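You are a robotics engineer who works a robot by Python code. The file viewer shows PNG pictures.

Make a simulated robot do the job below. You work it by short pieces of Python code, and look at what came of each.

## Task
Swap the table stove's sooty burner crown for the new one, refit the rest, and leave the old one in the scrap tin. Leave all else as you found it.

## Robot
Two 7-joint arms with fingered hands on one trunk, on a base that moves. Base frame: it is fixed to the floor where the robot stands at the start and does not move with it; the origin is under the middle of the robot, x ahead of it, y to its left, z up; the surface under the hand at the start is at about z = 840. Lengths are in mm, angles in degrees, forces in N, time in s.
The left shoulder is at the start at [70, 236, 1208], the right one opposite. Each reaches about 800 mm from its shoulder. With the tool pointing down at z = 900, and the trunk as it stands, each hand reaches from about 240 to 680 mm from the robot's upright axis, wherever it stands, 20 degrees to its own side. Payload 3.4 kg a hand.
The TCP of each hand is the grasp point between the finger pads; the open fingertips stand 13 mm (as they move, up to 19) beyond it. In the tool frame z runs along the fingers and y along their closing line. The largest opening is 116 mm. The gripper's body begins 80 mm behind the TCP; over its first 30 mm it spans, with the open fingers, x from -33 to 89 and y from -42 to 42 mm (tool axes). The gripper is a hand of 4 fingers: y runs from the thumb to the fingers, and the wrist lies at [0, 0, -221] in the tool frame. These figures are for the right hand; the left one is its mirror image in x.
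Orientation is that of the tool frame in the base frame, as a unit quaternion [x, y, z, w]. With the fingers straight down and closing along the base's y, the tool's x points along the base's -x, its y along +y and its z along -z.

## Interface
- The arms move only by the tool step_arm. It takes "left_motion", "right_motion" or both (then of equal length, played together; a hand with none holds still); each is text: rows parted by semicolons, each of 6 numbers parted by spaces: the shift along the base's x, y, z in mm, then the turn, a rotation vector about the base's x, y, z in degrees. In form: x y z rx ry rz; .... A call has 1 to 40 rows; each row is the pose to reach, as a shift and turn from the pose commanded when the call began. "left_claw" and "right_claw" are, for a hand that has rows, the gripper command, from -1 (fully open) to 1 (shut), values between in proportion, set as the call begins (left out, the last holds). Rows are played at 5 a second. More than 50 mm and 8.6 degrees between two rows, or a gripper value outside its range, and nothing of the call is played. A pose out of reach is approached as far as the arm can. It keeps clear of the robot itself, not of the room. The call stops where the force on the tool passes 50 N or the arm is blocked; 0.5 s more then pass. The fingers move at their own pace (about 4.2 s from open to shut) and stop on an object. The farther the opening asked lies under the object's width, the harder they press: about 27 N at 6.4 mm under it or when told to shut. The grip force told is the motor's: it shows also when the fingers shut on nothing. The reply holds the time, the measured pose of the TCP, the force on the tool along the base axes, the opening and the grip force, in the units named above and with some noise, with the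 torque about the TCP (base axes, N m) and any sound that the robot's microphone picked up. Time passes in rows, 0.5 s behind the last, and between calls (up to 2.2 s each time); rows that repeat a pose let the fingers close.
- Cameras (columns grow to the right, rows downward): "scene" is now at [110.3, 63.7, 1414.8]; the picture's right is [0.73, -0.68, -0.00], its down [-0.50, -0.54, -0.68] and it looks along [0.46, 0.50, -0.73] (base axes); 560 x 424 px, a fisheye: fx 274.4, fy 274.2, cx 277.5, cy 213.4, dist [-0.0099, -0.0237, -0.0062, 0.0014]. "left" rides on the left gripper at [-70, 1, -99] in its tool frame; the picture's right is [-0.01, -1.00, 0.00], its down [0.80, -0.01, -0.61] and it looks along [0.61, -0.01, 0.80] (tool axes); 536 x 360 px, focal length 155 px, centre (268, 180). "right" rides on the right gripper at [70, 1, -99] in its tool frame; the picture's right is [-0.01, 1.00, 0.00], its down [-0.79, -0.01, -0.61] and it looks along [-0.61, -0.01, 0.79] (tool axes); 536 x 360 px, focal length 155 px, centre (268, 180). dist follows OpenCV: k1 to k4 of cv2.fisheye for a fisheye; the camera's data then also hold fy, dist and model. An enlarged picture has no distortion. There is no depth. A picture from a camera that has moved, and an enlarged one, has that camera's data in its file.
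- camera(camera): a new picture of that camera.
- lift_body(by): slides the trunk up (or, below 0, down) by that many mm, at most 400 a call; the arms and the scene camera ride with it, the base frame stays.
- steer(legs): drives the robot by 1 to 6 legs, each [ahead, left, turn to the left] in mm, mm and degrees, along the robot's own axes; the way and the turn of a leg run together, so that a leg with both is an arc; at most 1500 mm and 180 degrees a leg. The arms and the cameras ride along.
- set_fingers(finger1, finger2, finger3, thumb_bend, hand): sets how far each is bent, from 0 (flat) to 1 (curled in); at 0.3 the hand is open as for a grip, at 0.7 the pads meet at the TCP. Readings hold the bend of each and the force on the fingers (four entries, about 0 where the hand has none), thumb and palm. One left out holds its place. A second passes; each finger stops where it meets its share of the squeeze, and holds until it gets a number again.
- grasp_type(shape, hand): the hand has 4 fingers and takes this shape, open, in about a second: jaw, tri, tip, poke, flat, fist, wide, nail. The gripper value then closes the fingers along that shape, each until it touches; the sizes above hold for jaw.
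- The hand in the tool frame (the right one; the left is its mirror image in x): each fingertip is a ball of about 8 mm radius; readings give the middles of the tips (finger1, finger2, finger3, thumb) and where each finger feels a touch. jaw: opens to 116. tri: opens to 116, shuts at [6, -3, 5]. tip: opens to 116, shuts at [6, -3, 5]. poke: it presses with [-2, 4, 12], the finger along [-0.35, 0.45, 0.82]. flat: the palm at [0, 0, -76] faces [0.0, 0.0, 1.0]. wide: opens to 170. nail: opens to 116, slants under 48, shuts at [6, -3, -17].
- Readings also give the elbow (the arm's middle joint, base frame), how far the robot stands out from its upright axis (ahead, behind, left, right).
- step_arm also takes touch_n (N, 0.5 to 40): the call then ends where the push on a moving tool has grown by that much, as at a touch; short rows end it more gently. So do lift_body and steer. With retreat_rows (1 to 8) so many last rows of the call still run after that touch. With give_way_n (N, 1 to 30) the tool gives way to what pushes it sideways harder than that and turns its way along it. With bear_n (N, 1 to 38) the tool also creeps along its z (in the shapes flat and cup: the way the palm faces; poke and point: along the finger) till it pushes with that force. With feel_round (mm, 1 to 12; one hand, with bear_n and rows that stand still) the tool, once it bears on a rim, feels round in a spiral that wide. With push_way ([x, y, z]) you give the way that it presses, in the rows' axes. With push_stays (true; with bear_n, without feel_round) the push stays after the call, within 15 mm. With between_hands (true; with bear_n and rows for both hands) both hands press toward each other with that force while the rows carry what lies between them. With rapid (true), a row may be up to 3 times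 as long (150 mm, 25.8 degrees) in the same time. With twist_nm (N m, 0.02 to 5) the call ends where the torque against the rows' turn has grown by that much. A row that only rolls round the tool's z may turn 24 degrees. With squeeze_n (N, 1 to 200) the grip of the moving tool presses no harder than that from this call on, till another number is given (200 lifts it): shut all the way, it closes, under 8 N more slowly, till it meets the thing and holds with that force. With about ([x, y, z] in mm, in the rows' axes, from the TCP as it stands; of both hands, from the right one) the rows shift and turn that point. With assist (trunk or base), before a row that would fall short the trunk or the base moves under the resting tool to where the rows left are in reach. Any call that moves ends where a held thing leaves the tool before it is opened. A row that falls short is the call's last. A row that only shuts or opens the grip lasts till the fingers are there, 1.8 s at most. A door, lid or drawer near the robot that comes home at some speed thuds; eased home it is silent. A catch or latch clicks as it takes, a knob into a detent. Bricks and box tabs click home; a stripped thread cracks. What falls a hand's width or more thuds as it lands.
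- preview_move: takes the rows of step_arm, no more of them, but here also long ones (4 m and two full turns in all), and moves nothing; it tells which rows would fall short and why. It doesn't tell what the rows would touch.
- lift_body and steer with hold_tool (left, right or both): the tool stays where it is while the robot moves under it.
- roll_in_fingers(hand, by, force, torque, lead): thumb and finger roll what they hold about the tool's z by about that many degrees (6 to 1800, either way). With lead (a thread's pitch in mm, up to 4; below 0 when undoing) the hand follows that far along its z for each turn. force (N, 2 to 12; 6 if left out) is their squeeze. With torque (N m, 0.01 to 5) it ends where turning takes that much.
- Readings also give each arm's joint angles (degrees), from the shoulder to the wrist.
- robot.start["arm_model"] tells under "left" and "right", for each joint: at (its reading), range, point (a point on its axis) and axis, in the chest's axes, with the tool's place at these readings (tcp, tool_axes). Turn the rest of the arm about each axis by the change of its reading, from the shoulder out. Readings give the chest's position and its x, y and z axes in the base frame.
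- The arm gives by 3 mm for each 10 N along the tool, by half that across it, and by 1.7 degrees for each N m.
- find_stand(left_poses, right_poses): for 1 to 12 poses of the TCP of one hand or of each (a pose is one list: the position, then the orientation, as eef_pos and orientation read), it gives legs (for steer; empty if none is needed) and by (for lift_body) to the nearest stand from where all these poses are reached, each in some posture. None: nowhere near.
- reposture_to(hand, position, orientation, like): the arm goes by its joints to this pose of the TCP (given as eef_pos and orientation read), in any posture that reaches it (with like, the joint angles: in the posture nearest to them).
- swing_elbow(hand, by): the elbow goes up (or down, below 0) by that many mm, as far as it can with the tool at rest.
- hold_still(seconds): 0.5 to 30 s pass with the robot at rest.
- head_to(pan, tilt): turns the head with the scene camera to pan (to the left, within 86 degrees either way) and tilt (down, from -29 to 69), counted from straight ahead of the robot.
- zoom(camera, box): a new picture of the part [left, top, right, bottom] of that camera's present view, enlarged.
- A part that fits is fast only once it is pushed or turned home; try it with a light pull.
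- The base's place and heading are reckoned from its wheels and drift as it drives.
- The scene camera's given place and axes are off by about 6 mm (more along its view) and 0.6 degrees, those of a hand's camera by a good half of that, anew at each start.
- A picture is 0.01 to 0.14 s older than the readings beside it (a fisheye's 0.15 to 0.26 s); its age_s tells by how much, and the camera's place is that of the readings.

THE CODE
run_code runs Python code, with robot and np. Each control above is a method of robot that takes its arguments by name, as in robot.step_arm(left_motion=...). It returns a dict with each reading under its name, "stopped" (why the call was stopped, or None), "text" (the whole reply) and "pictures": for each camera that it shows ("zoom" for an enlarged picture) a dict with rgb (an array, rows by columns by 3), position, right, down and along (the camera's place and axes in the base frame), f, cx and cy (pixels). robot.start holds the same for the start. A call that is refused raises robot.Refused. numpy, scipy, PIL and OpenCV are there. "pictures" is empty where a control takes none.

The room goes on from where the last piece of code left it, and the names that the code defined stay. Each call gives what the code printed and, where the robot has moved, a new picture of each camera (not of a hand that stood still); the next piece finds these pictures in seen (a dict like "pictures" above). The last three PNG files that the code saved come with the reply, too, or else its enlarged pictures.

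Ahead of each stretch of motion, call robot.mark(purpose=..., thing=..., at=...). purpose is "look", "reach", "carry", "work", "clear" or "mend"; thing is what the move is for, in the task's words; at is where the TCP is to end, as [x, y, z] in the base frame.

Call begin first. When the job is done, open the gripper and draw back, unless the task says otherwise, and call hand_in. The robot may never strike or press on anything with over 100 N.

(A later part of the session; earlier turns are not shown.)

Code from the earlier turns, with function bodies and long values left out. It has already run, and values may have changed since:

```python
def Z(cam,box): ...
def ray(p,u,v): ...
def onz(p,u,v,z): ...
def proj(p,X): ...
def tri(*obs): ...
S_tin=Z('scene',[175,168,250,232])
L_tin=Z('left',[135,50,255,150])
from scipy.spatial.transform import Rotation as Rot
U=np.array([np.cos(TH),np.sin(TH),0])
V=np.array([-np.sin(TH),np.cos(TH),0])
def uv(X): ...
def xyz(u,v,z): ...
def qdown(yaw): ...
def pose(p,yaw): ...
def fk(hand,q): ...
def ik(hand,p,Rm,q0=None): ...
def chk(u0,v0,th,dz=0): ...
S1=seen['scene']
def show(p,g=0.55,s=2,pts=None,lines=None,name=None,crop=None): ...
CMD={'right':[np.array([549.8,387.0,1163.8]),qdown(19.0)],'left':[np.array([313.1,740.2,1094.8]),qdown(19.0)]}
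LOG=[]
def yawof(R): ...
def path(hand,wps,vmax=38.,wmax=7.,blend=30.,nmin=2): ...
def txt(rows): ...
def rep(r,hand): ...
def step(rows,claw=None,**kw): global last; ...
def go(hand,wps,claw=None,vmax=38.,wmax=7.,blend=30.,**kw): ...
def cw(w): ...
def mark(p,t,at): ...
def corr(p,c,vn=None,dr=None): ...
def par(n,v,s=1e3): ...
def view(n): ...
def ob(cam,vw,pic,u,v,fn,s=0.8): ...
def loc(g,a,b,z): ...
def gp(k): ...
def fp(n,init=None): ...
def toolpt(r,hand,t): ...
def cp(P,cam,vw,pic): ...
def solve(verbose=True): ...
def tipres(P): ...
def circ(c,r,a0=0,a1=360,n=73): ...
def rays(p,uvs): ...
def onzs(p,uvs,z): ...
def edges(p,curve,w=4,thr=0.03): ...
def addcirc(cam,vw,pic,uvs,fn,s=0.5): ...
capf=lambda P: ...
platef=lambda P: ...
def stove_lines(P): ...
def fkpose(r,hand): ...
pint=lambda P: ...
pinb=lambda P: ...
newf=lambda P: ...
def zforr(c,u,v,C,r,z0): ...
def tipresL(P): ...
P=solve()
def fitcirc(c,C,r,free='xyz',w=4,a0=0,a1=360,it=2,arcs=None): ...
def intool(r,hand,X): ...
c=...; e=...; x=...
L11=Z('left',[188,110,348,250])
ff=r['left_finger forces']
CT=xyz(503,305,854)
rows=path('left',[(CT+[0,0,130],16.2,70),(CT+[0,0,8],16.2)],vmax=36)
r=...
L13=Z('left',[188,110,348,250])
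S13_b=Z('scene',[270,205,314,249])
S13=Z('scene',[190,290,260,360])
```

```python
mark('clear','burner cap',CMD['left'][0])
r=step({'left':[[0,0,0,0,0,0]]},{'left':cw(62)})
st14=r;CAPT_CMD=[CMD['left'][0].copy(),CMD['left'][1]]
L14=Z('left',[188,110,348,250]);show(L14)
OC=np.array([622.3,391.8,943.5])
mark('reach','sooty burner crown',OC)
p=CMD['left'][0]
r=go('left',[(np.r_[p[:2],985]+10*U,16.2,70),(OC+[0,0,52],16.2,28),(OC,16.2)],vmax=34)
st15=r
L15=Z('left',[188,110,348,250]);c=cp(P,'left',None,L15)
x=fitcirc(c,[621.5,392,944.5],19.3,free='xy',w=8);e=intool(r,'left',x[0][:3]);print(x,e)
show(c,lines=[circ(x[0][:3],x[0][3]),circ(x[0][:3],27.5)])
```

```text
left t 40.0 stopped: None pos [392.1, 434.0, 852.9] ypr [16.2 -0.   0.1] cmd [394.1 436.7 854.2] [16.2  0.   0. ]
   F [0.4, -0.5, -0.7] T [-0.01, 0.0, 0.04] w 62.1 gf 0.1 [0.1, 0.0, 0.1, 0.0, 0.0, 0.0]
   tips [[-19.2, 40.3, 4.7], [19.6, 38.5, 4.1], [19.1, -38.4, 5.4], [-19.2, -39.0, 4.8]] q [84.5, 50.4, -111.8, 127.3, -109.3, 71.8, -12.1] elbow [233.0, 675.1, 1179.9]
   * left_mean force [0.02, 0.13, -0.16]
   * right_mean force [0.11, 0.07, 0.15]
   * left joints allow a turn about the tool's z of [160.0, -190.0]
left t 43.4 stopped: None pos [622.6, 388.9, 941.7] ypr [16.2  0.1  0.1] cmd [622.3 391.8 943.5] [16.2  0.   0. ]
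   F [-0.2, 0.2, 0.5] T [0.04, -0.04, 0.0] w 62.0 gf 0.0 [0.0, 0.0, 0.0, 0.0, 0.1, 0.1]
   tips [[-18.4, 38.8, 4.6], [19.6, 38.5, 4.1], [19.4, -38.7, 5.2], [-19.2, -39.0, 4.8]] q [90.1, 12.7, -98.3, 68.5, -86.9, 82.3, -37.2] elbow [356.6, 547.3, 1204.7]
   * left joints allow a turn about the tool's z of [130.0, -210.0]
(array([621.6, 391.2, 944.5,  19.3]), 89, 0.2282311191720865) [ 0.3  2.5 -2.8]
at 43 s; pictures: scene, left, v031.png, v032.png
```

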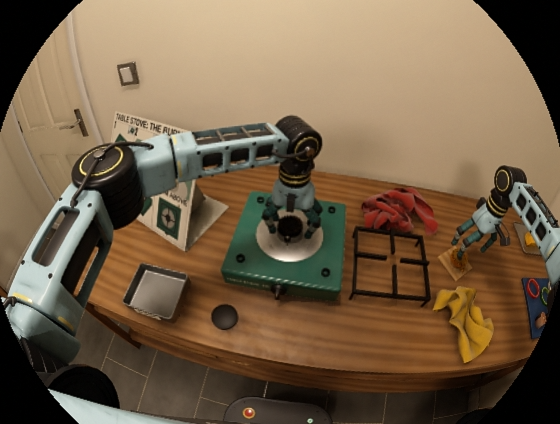

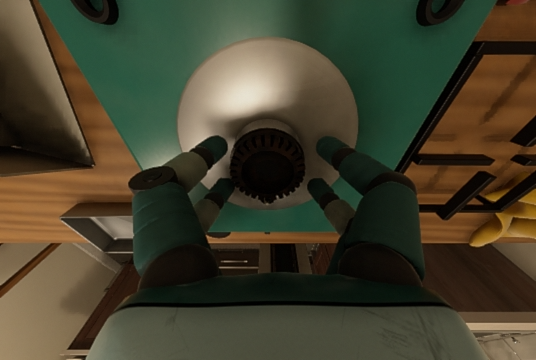

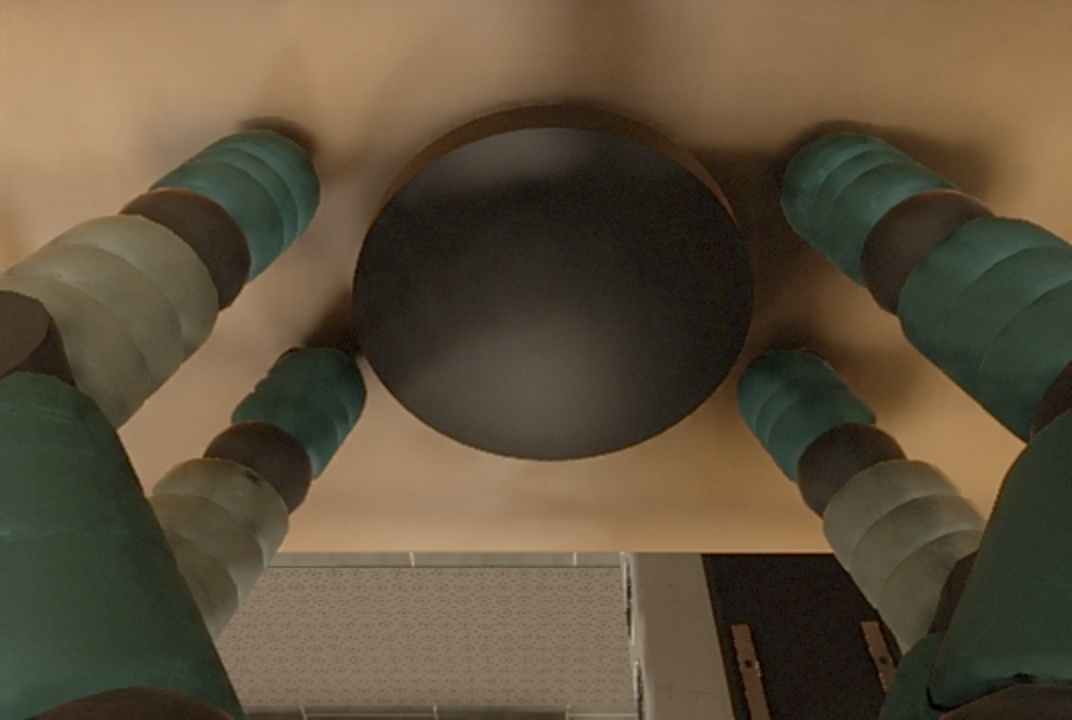

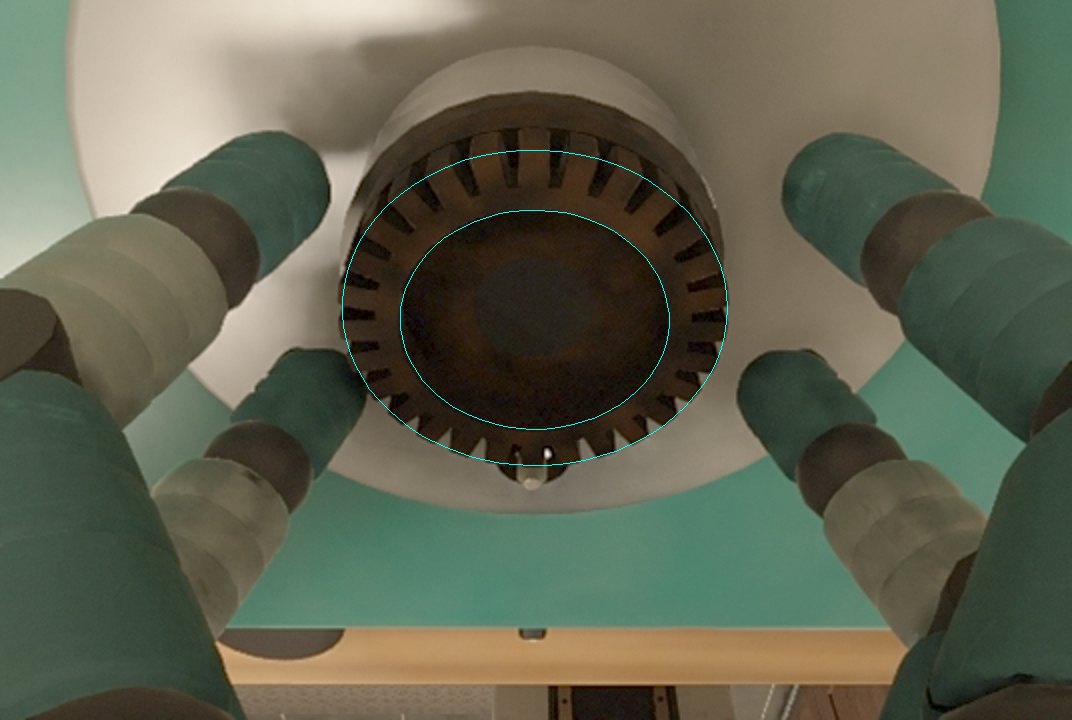

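```python
r=step({'left':[[-0.6,1.6,1.3,0,0,0]]*5},{'left':cw(33)},squeeze_n=12)
st16=r
L16=Z('left',[188,110,348,250]);show(L16)
ff=r['left_finger forces']
c0=cp(P,'scene','S0',S_tin);cl=corr(L_tin,P['left'],None,P['drift'])
tin=[tri((c0,250,138),(cl,98,138)),tri((c0,498,240),(cl,337,42)),tri((c0,322,417),(cl,435,285))];print(tin)
cS1=cp(P,'scene','S1',S1);print([onz(cS1,*q,872) for q in [(141,264),(190,274),(175,319),(124,302)]])
TIN=(tin[0][0]+tin[2][0])/2;print(TIN,uv(TIN))
if min(ff[0],ff[1],ff[2],ff[4])>2:
    mark('carry','sooty burner crown to the scrap tin',[TIN[0],TIN[1],870])
    r=step({'left':[[0,0,z,0,0,0] for z in (2,5,9,13,18,24,31,38,42)]},touch_n=12)
    st17=r
    L17=Z('left',[188,80,348,220]);show(L17);S17=Z('scene',[260,190,320,250]);show(S17)
```

```text
left t 45.2 stopped: None pos [620.0, 391.3, 943.1] ypr [16.2 -0.   0.1] cmd [621.7 393.4 944.8] [16.2  0.   0. ]
   F [1.0, 1.7, -0.3] T [0.0, -0.03, -0.01] w 41.3 gf 12.1 [9.0, 8.6, 8.0, 0.0, 8.2, 0.1]
   tips [[-19.1, 29.0, 3.5], [19.0, 27.7, 3.3], [18.5, -26.0, 3.6], [-18.2, -27.1, 4.9]] q [90.3, 13.3, -98.2, 69.3, -86.9, 82.4, -37.0] elbow [356.8, 551.0, 1204.4]
   * left_mean force [-0.02, 1.02, -0.1]
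   * left_touch [[-16.0, 23.9, 4.4], [15.9, 22.9, 3.5], [16.4, -22.2, 3.3], [-15.8, -22.6, 3.0]]
   * right_mean force [0.12, -0.04, -0.04]
   * left joints allow a turn about the tool's z of [130.0, -210.0]
[(array([389.4, 687.8, 868.3]), [1.4, 1.4]), (array([427.8, 557.8, 872.9]), [1.2, 1.2]), (array([317.8, 524.1, 874.1]), [0.2, 0.2])]
[array([383.4, 688.7, 872. ]), array([430.2, 557.9, 872. ]), array([321. , 517.9, 872. ]), array([278.8, 652.7, 872. ])]
[353.6 606.  871.2] [512.8 478.8 871.2]
left t 47.8 stopped: None pos [620.6, 392.8, 987.3] ypr [16.2 -0.   0.1] cmd [621.7 393.4 986.8] [16.2  0.   0. ]
   F [0.0, -0.1, -2.1] T [0.0, -0.02, -0.01] w 41.3 gf 12.0 [8.8, 8.9, 8.9, 0.1, 8.0, 0.0]
   tips [[-19.0, 27.3, 4.5], [19.0, 27.7, 3.3], [18.5, -26.0, 3.6], [-18.2, -27.1, 4.9]] q [94.1, 13.9, -95.9, 69.8, -84.7, 86.6, -37.2] elbow [356.5, 552.6, 1221.9]
   * left_touch [[-15.9, 24.3, 4.2], [15.7, 23.0, 4.4], [15.9, -21.9, 4.0], [-16.3, -21.8, 3.2]]
   * left joints allow a turn about the tool's z of [130.0, -210.0]
at 48 s; pictures: scene, left, v033.png, v034.png, v035.png
```

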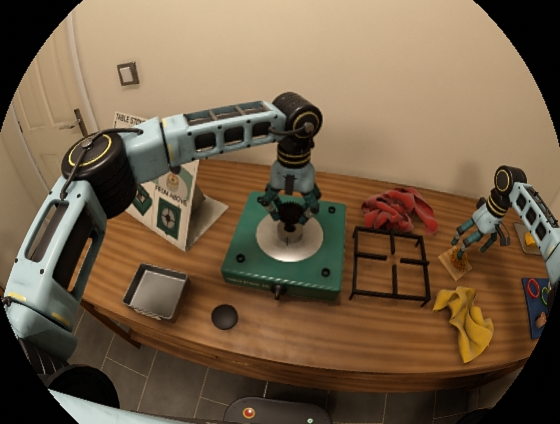

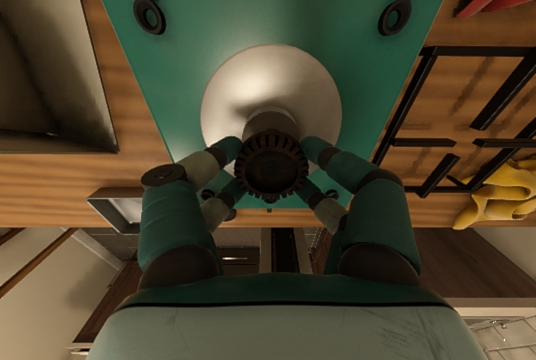

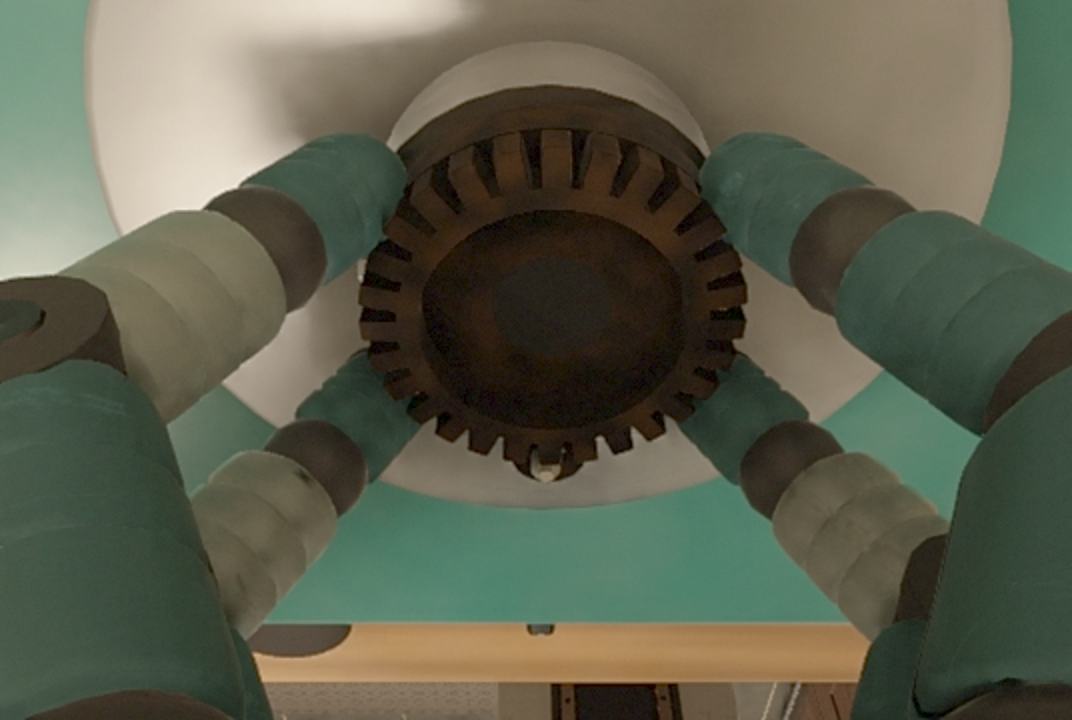

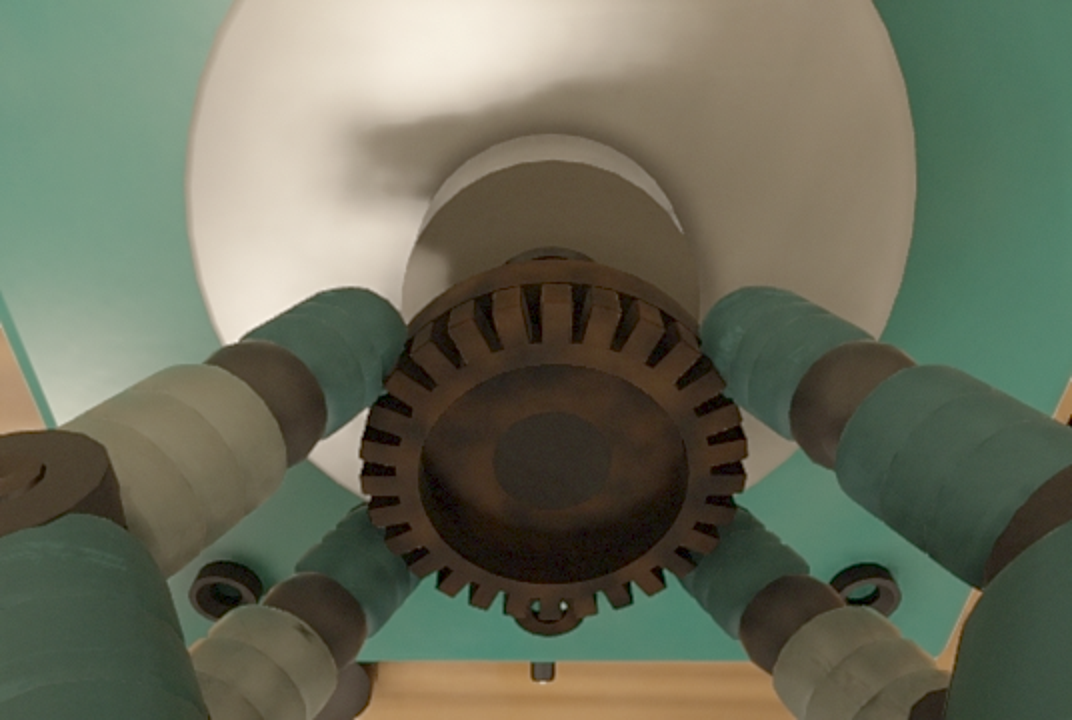

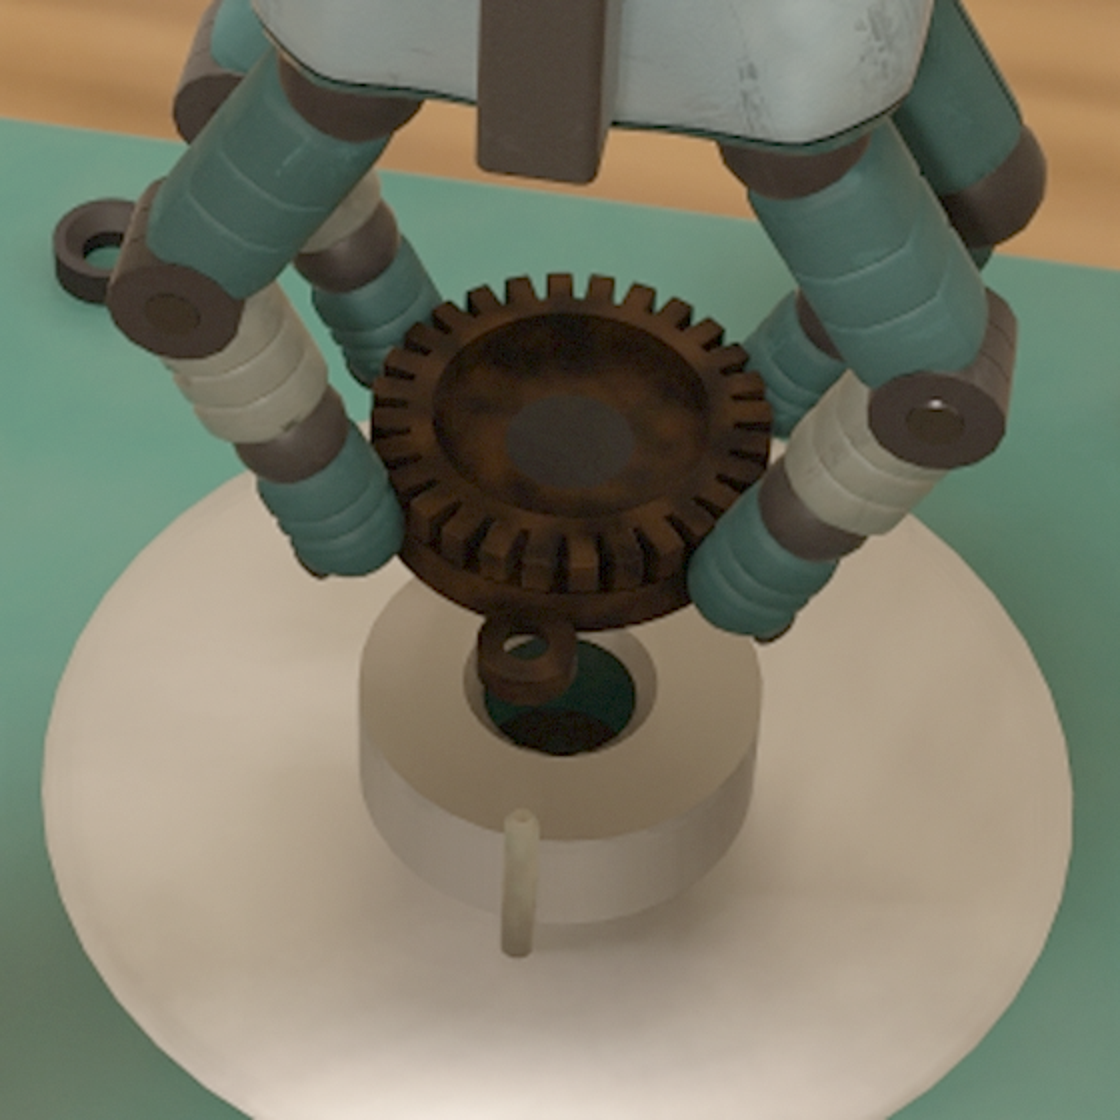

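```python
T=np.array([TIN[0],TIN[1],872.])+2*U-3*V
rows=path('left',[(T+[0,0,120],16.2,50),(T+[0,0,9],16.2)],vmax=36)
print(robot.preview_move(left_motion=txt(rows))['text'])
mark('carry','sooty burner crown to the scrap tin',T)
r=step({'left':rows})
if not r['stopped']:
    pre=CMD['left'][0].copy()
    r=step({'left':[[0,0,-z,0,0,0] for z in (3,5.5,7.5,9,10.5,12,13.5,15,16.5)]},touch_n=2.5)
    CMD['left']=[np.r_[pre[:2],CMD['left'][0][2]],qdown(16.2)]
st18=r
```

```text
every row is in reach
left fingertips at the last pose, as now bent (base frame): [[366.0, 635.0, 876.0], [329.0, 625.0, 876.0], [345.0, 572.0, 876.0], [381.0, 582.0, 876.0]]
left t 52.2 stopped: None pos [356.0, 604.4, 879.0] ypr [16.2 -0.   0.1] cmd [356.4 603.7 881. ] [16.2  0.   0. ]
   F [0.3, -0.9, -1.8] T [0.01, 0.01, -0.03] w 41.3 gf 11.8 [8.7, 9.6, 9.1, 0.2, 9.1, 0.0]
   tips [[-19.0, 27.3, 4.5], [19.0, 27.7, 3.3], [18.5, -26.0, 3.6], [-17.3, -26.8, 4.1]] q [84.9, 83.3, -105.7, 125.3, -102.9, 73.4, -48.9] elbow [79.1, 699.0, 1196.5]
   * left_touch [[-16.3, 24.0, 3.3], [16.6, 22.8, 3.6], [16.0, -22.0, 4.1], [-16.1, -22.8, 3.4]]
   * left joints allow a turn about the tool's z of [120.0, -220.0]
left t 54.2 stopped: stopped in row 7 (left hand): the force on the tool changed by as much as was asked; the commanded pose now lies on the row's line, as far along as the tool got pos [355.3, 603.5, 869.7] ypr [16.2 -0.   0.1] cmd [355.3 603.5 869.7] [16.2 -0.   0.1]
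   F [0.8, 0.0, -1.3] T [0.01, -0.01, -0.03] w 41.5 gf 12.4 [9.5, 9.9, 10.1, 0.0, 9.2, 0.1]
   tips [[-19.0, 27.3, 4.5], [19.0, 27.7, 3.3], [18.5, -26.0, 3.6], [-17.3, -26.8, 4.1]] q [83.6, 82.7, -106.2, 124.6, -104.0, 72.0, -48.4] elbow [80.5, 698.4, 1191.6]
   * left_touch [[-16.1, 23.6, 3.8], [15.7, 22.9, 3.7], [15.5, -22.0, 4.0], [-16.1, -22.9, 2.0]]
   * left joints allow a turn about the tool's z of [120.0, -220.0]
   * stopped in row 7 (left hand) the force on the tool changed by as much as was asked; the commanded pose now lies on the row's line, as far along as the tool got
at 54 s; pictures: scene, left
```

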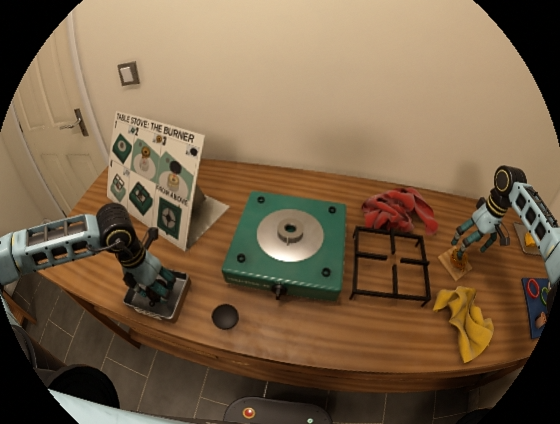

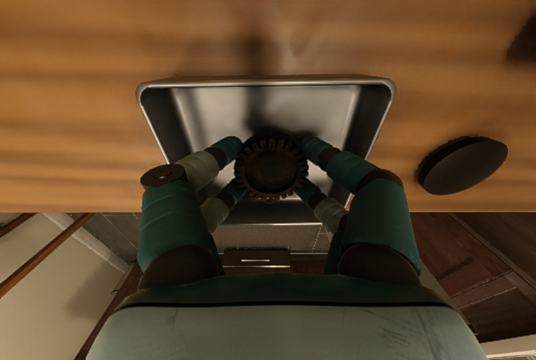

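```python
H=CAPT_CMD[0]+[0,0,42]
mark('clear','sooty burner crown in the scrap tin',H)
r=step({'left':[[0,0,0,0,0,0]]},{'left':cw(62)})
p=CMD['left'][0]
r=go('left',[(np.r_[p[:2],925],16.2,22),(np.r_[H[:2],925],16.2,25),(H,16.2)],vmax=34)
st19=r
S19_b=Z('scene',[270,205,314,249]);show(S19_b,g=.8)
S19_t=Z('scene',[115,250,200,330]);show(S19_t,g=.8,s=1)
R19_n=Z('right',[205,85,331,185]);c=cp(P,'right',None,R19_n)
x=fitcirc(c,np.r_[P['new'][:2],P['newd'][0]],8.8,free='xyr',w=8);print(x)
x2=fitcirc(c,np.r_[x[0][:2],P['new'][2]],19.38,free='xyr',w=3);print(x2)
x3=fitcirc(c,P['nlug'],7,free='xyr',w=6,a0=80,a1=340);print(x3)
d=x3[0][:2]-x[0][:2];print(np.linalg.norm(d),np.degrees(np.arctan2(-d[1],-d[0])))
print([s_['right_eef_pos'] for s_ in LOG[-14:]],np.mean([s_['right_eef_pos'] for s_ in LOG[-14:]],0),CMD['right'][0])
show(c,g=.8,lines=[circ(q[0][:3],q[0][3]) for q in (x,x2,x3)])
```

```text
left t 55.3 stopped: None pos [355.3, 603.3, 869.3] ypr [16.2 -0.   0.1] cmd [356.4 603.7 869.7] [16.2  0.   0. ]
   F [0.5, 0.0, -0.9] T [0.0, 0.0, 0.02] w 60.7 gf 0.1 [0.0, 0.0, 0.0, 0.0, 0.1, 0.0]
   tips [[-19.0, 39.6, 4.1], [18.9, 38.4, 4.4], [19.5, -37.8, 4.4], [-19.2, -38.8, 4.4]] q [83.5, 82.6, -106.2, 124.6, -104.1, 71.9, -48.4] elbow [83.6, 701.3, 1192.2]
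   * left_mean force [-0.02, 0.26, -0.06]
   * right_mean force [0.07, -0.19, -0.06]
   * left joints allow a turn about the tool's z of [120.0, -220.0]
left t 57.8 stopped: None pos [392.8, 435.9, 898.1] ypr [16.2 -0.   0.1] cmd [394.1 436.7 896.2] [16.2  0.   0. ]
   F [-0.4, 0.3, -0.8] T [0.04, -0.01, 0.01] w 60.5 gf 0.0 [0.0, 0.1, 0.1, 0.0, 0.0, 0.0]
   tips [[-19.0, 39.6, 4.1], [18.9, 38.4, 4.4], [19.5, -37.8, 4.4], [-19.2, -38.8, 4.4]] q [84.4, 53.7, -102.8, 131.1, -104.1, 79.3, -13.7] elbow [216.9, 680.3, 1181.8]
   * left joints allow a turn about the tool's z of [160.0, -190.0]
(array([783.6, -55.2, 867.3,   8.8]), 90, 0.0024533733421758797)
(array([783.6, -55.2, 872.9,  19.4]), 82, 0.013411365909645312)
(array([753.4, -72.7, 864. ,   7. ]), 55, 0.13544624702718355)
34.90602833041379 30.154958374605382
[[783.3, -54.8, 926.8], [783.4, -54.8, 926.8], [783.4, -54.7, 926.8], [783.4, -54.7, 926.7], [783.1, -54.3, 926.9], [783.2, -54.2, 926.8], [783.1, -54.4, 926.9], [783.3, -54.9, 926.7], [783.6, -54.7, 926.6], [783.4, -54.7, 926.7], [783.0, -54.4, 927.4], [783.0, -54.4, 927.3], [783.0, -54.6, 927.4], [783.6, -54.7, 926.3]] [783.3 -54.6 926.9] [784. -54. 925.]
at 58 s; pictures: scene, left, v036.png, v037.png, v038.png
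```

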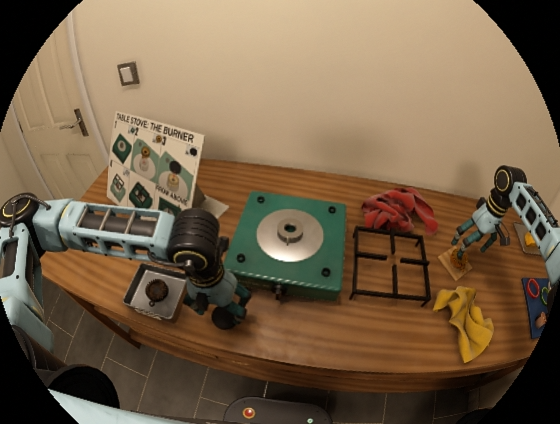

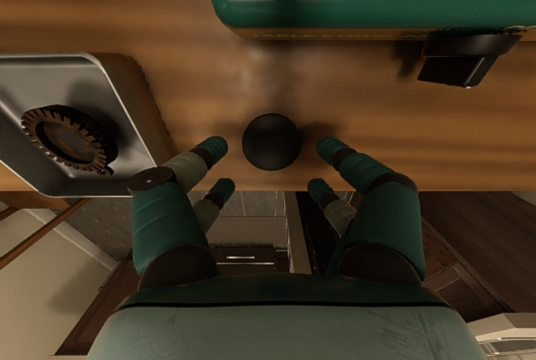

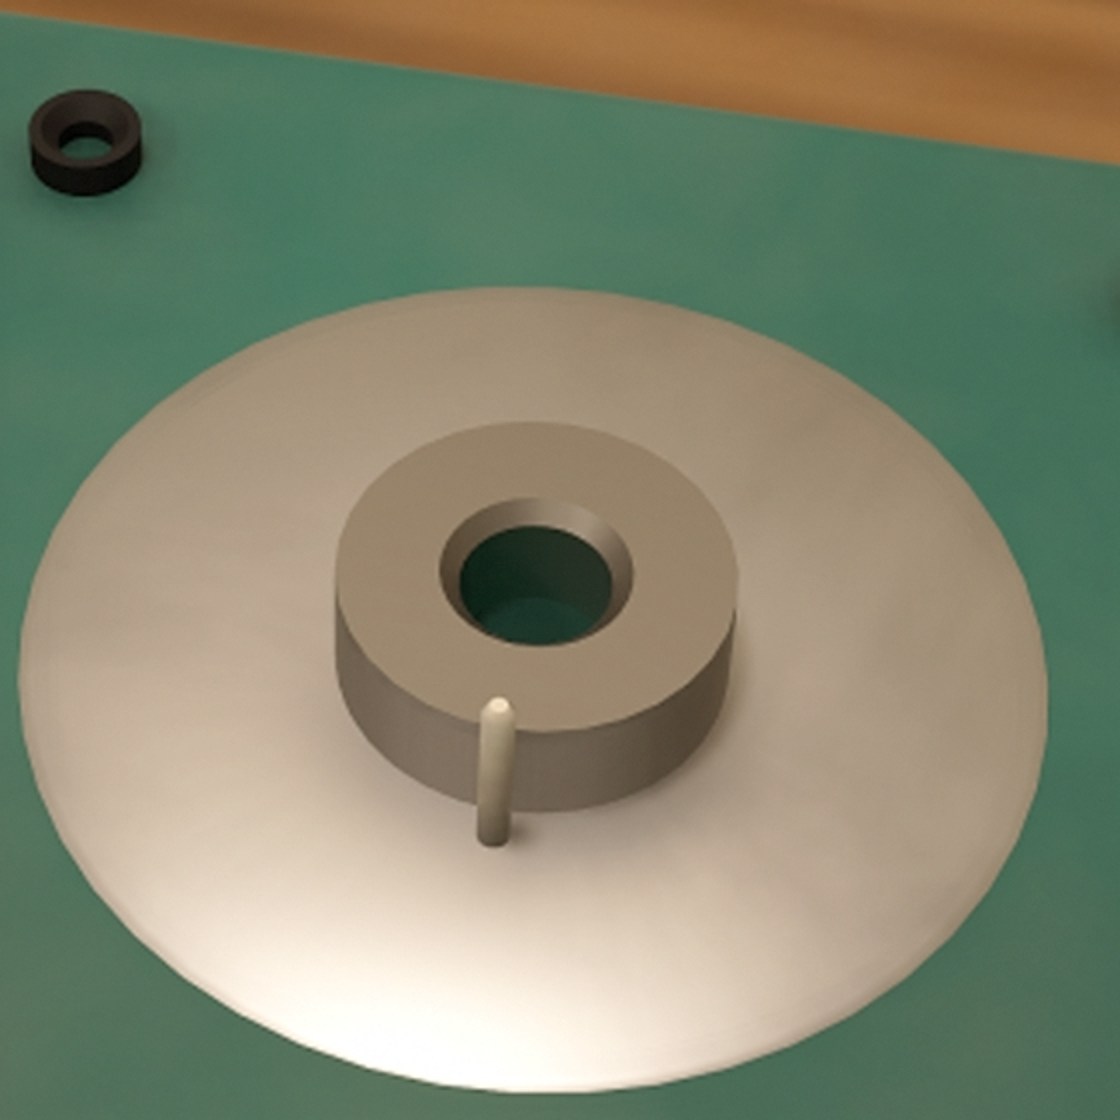

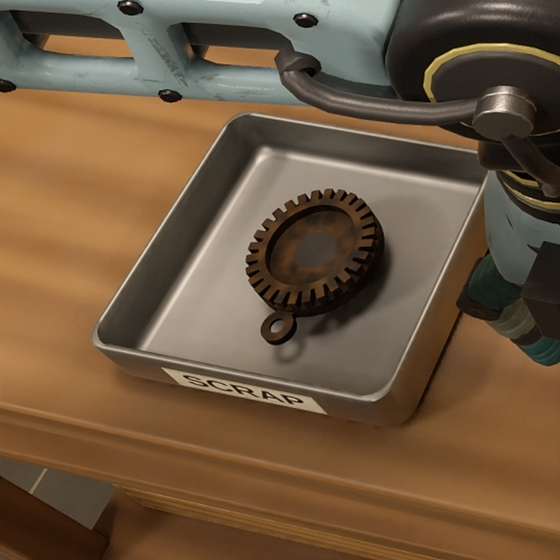

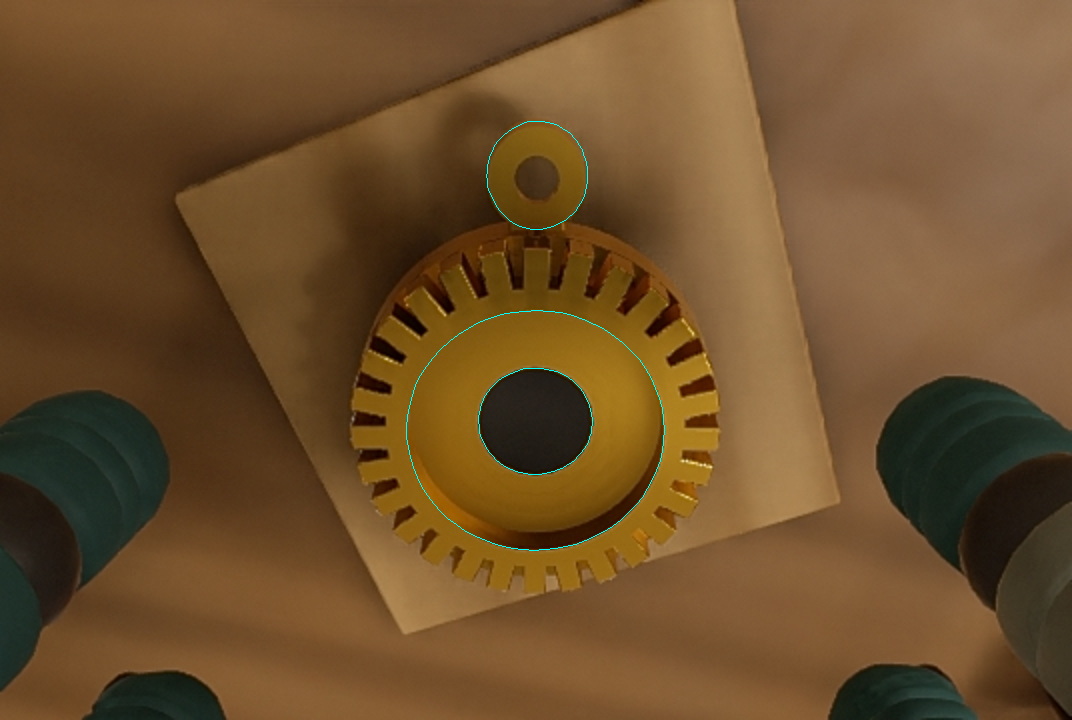

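```python
c=cp(P,'scene',None,S13_b)
xo=fitcirc(c,[621.2,392.3,944.5],19.3,free='xyr',w=5);print('old inner',xo,'plate',fitcirc(c,[621.2,392.3,910.2],78.17,free='xyr',w=6))
c=cp(P,'scene',None,S19_b)
xb=fitcirc(c,[621.2,392.3,930.3],29.8,free='xyr',w=6);print('base',xb,fitcirc(c,xb[0][:3],14.3,free='xyr',w=3),'plate',fitcirc(c,[621.2,392.3,910.2],78.17,free='xyr',w=6))
pb=onz(c,493/2,838/2,910.2);d=pb[:2]-xb[0][:2];print('pin base',pb,np.linalg.norm(d),np.degrees(np.arctan2(-d[1],-d[0])))
pt=onz(c,498.5/2,704/2,941);d=pt[:2]-xb[0][:2];print('pin top',pt,np.linalg.norm(d),np.degrees(np.arctan2(-d[1],-d[0])))
c=cp(P,'right',None,R19_n)
RIN=xo[0][3]
xn=fitcirc(c,x2[0][:3],RIN,free='xyz',w=3);print('new',xn)
```

```text
old inner (array([620.9, 392.3, 944.5,  19.4]), 85, 0.004384145808874251) plate (array([621. , 392.6, 910.2,  78.1]), 90, 0.021104814100972646)
base (array([620.9, 392.4, 930.3,  30. ]), 86, 0.008433972871511486) (array([621. , 392.4, 930.3,  14.4]), 86, 0.008734565319545418) plate (array([620.9, 392.4, 910.2,  78.2]), 90, 0.018685063554038095)
pin base [587.5 382.6 910.2] 34.791603150297966 16.29954148459351
pin top [588.1 383.  941. ] 34.08715658628958 16.009803151987757
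new (array([783.6, -55.2, 872.9,  19.4]), 83, 0.021784721691943787)
at 58 s; pictures: none, as the robot has not moved
```

```python
NC=CMD['right'][0]+[0,-0.5,-54.4]
mark('reach','new burner crown',[783.6,-55.2,872])
r=go('right',[(NC,30.2)],claw=cw(56),vmax=20)
st20=r
def crown_in_hand(r,guess=(0,0,-1),show_=True,w=8):
    pic=Z('right',[198,95,338,205]);c=cp(P,'right',None,pic)
    g=toolpt(r,'right',guess)
    xd=fitcirc(c,g-[0,0,5.6],8.8,free='xy',w=w+6)
    xi=fitcirc(c,np.r_[xd[0][:2],g[2]],RIN,free='xyz',w=5)
    xd=fitcirc(c,xi[0][:3]-[0,0,5.6],8.8,free='xy',w=4)
    print('inner',xi,intool(r,'right',xi[0][:3]),'dark',xd,intool(r,'right',xd[0][:3]))
    if show_: show(c,g=.8,lines=[circ(q[0][:3],q[0][3]) for q in (xi,xd)])
    return c,xi[0][:3]
c20,X20=crown_in_hand(r)
```

```text
right t 60.1 stopped: None pos [783.5, -53.4, 871.8] ypr [30.3 -0.1  0.1] cmd [784.  -54.5 870.6] [30.2  0.   0. ]
   F [0.0, 0.5, -0.2] T [-0.01, 0.01, -0.01] w 55.9 gf 0.0 [0.0, 0.0, 0.0, 0.1, 0.0, 0.1]
   tips [[19.1, 35.7, 3.8], [-18.5, 36.4, 4.5], [-19.6, -36.1, 3.6], [18.7, -36.4, 4.7]] q [73.2, 54.0, -83.8, 60.2, 85.2, -78.4, -95.1] elbow [496.5, -156.3, 1155.9]
   * right joints allow a turn about the tool's z of [260.0, -70.0]
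inner (array([785.1, -55.6, 872.5,  19.4]), 90, 0.00347939302996636) [-0.3 -2.7 -0.7] dark (array([785. , -55.6, 866.9,   8.8]), 90, 0.00821840971376897) [-0.2 -2.7  4.9]
at 60 s; pictures: scene, right, v039.png
```

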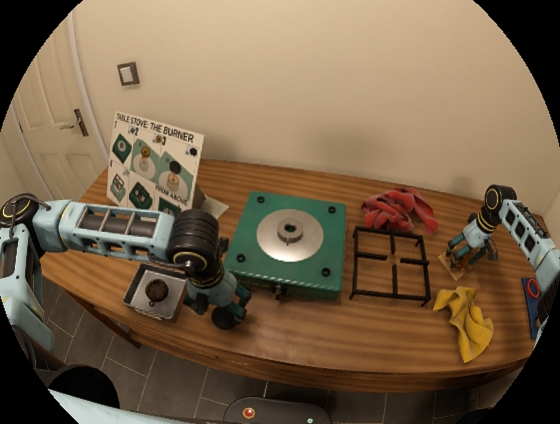

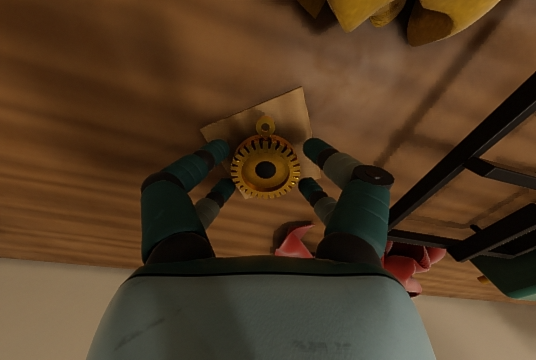

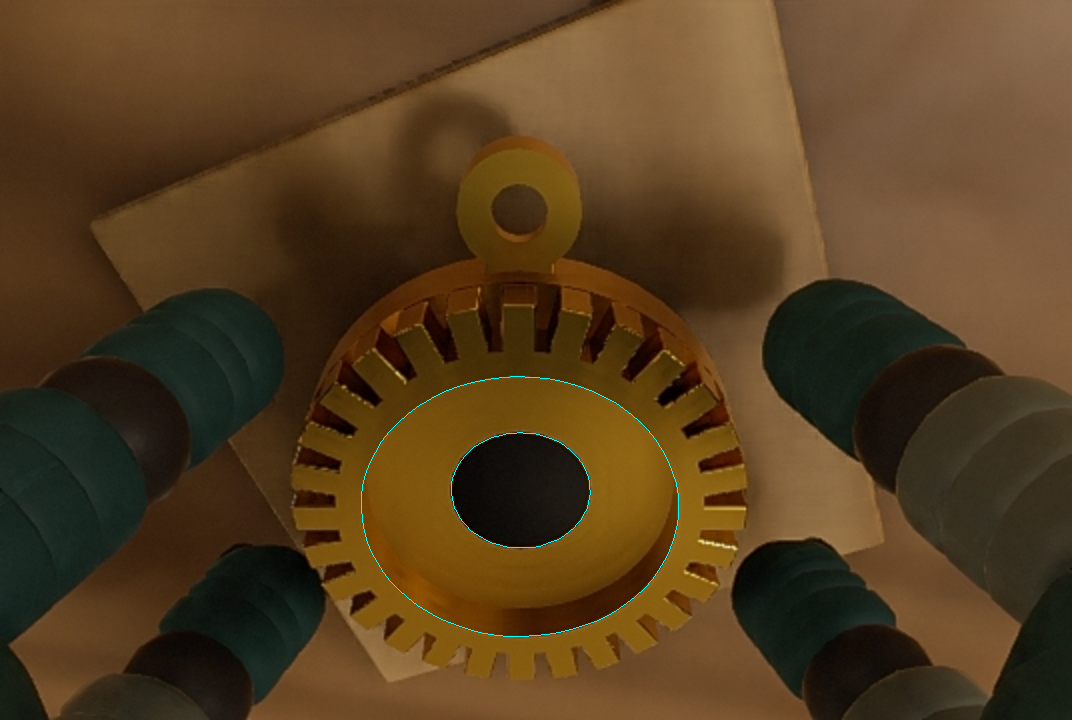

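```python
MOUNT={}
for h in ('left','right'):
    p=robot.start['pictures'][h];Rt=Rot.from_quat(robot.start[h+'_orientation'])
    Mc=Rot.from_matrix(np.array([p['right'],p['down'],p['along']]).T)
    MOUNT[h]=(Rt.inv().apply(p['position']-np.array(robot.start[h+'_eef_pos'])),Rt.inv()*Mc);print(h,MOUNT[h][0])
def toolof(pic,h):
    Rt=Rot.from_matrix(np.array([pic['right'],pic['down'],pic['along']]).T)*MOUNT[h][1].inv()
    return pic['position']-Rt.apply(MOUNT[h][0]),Rt
def int_(pic,h,X):
    p,R=toolof(pic,h);return R.inv().apply(np.array(X)-p)
def crown_in_hand(guess=(0,0,-1),show_=True,w=8,box=[198,95,338,205]):
    pic=Z('right',box);c=cp(P,'right',None,pic);p,R=toolof(pic,'right')
    g=p+R.apply(guess)
    xd=fitcirc(c,g-[0,0,5.6],8.8,free='xy',w=w+6)
    xi=fitcirc(c,np.r_[xd[0][:2],g[2]],RIN,free='xyz',w=5)
    xd=fitcirc(c,xi[0][:3]-[0,0,5.6],8.8,free='xy',w=4)
    print('tcp',p,yawof(R),'inner',xi,np.round(int_(pic,'right',xi[0][:3]),2).tolist(),'dark',xd,np.round(int_(pic,'right',xd[0][:3]),2).tolist())
    if show_: show(c,g=.8,lines=[circ(q[0][:3],q[0][3]) for q in (xi,xd)])
    return pic,c,xi[0][:3]
pic,c,X=crown_in_hand(show_=False);e=int_(pic,'right',X)
d=CMD['right'][1].apply([e[0],e[1],0])*0.7;print(d)
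if np.linalg.norm(e[:2])<1.6:
    r=step({'right':[[d[0],d[1],-0.3,0,0,0]]*4},{'right':cw(33)},squeeze_n=12)
    st21=r
    R21,c21,X21=crown_in_hand()
```

```text
left [-69.1   1.  -99.5]
right [ 69.7   1.4 -99.3]
tcp [784.2 -55.1 871.9] [30.3 -0.2  0.2] inner (array([785.1, -55.6, 872.5,  19.4]), 90, 0.004530917065423523) [-0.52, -0.82, -0.56] dark (array([785. , -55.6, 866.9,   8.8]), 90, 0.007261729737899181) [-0.42, -0.8, 5.04]
[ 0.6 -0.3 -0. ]
right t 61.8 stopped: None pos [784.0, -55.3, 871.1] ypr [30.3 -0.1  0.1] cmd [784.6 -54.8 870.3] [30.2  0.   0. ]
   F [0.6, 0.3, -1.2] T [0.0, 0.01, 0.0] w 40.6 gf 12.1 [10.6, 10.3, 10.2, 0.0, 9.4, 0.1]
   tips [[18.8, 26.9, 3.5], [-18.6, 26.6, 4.0], [-19.2, -27.9, 3.8], [19.3, -29.1, 4.2]] q [73.1, 53.9, -83.8, 60.0, 85.2, -78.3, -95.3] elbow [499.3, -157.7, 1155.0]
   * left_mean force [0.07, 0.16, 0.21]
   * right_mean force [0.15, -0.23, 0.16]
   * right_touch [[15.7, 22.8, 4.3], [-15.1, 23.1, 2.5], [-15.8, -23.3, 4.2], [16.0, -23.1, 3.8]]
   * right joints allow a turn about the tool's z of [260.0, -70.0]
tcp [783.7 -55.3 871.1] [30.2 -0.2  0.2] inner (array([783.9, -55.7, 873.2,  19.4]), 89, 0.006693086885576349) [0.0, -0.43, -2.01] dark (array([783.8, -55.7, 867.6,   8.8]), 90, 0.0016271911081169321) [0.09, -0.4, 3.59]
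at 62 s; pictures: scene, right, v040.png
```

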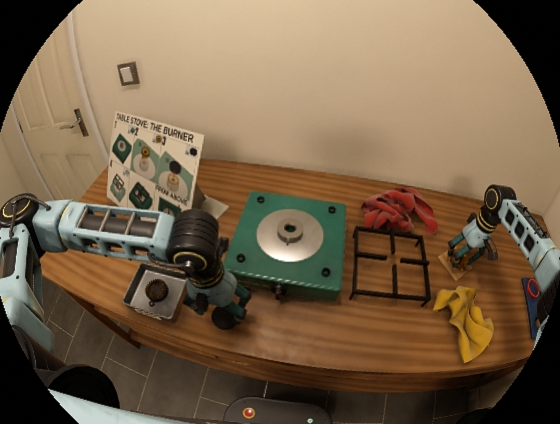

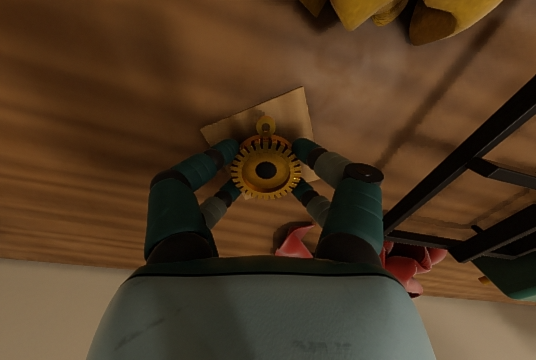

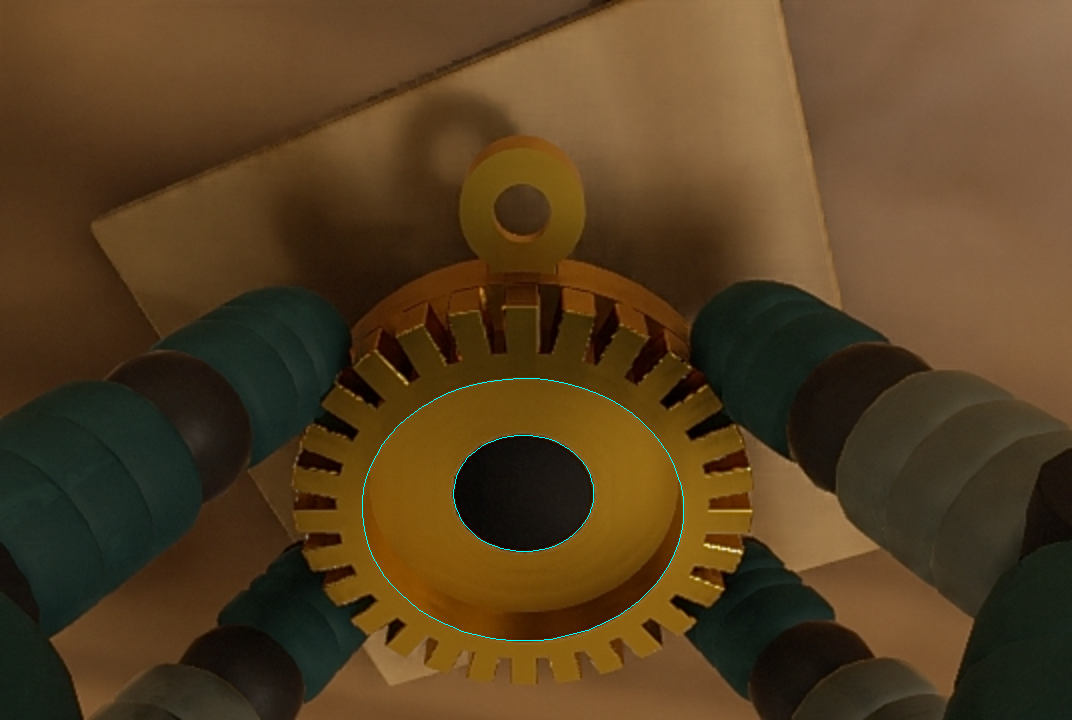

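```python
SEAT=np.array([621.0,392.8,942.5])
mark('carry','new burner crown onto the burner',SEAT)
p=CMD['right'][0]
r=go('right',[(np.r_[p[:2],975],30.2,50),(np.r_[SEAT[:2],1000],16.2,25),(np.r_[SEAT[:2],965],16.2)],vmax=36)
st22=r
R22,c22,X22=crown_in_hand(guess=(0,-.4,-2),box=[188,70,348,205])
R22_w=Z('right',[150,30,386,230]);cw22=cp(P,'right',None,R22_w)
xp=fitcirc(cw22,[621,392.3,910.2],78.17,free='xyz',w=8,arcs=[(110,285)]);print('plate',xp,int_(R22_w,'right',xp[0][:3]))
show(cw22,g=.8,lines=[circ(xp[0][:3],78.17),circ(xp[0][:3]+[0,0,20.1],30)])
S22=Z('scene',[260,190,320,250]);show(S22,g=.8)
```

```text
right t 67.0 stopped: None pos [620.8, 392.3, 967.1] ypr [16.3  0.   0. ] cmd [621.  392.8 965. ] [16.2  0.   0. ]
   F [0.2, 0.4, -1.5] T [0.0, -0.03, -0.04] w 40.6 gf 11.7 [11.0, 10.4, 10.5, 0.0, 9.5, 0.0]
   tips [[18.8, 26.9, 3.5], [-18.6, 26.6, 4.0], [-19.2, -27.9, 3.8], [19.3, -29.1, 4.2]] q [85.3, -2.0, -85.4, 54.0, 83.3, -91.0, -31.6] elbow [510.6, 104.4, 1186.0]
   * right_touch [[16.3, 22.4, 3.8], [-15.4, 22.9, 3.0], [-16.3, -23.3, 3.6], [15.5, -22.8, 3.9]]
   * right joints allow a turn about the tool's z of [200.0, -140.0]
tcp [619.5 392.  966.3] [16.3  0.2  0.1] inner (array([619.9, 391.7, 967.9,  19.4]), 89, 0.011186170827354402) [-0.22, -0.41, -1.64] dark (array([619.8, 391.7, 962.3,   8.8]), 90, 0.008255679526735449) [-0.14, -0.42, 3.96]
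plate (array([620.9, 393.2, 910.2,  78.2]), 41, 0.030145824245451536) [-1.8  0.7 56.1]
at 67 s; pictures: scene, right, v041.png, v042.png, v043.png
```

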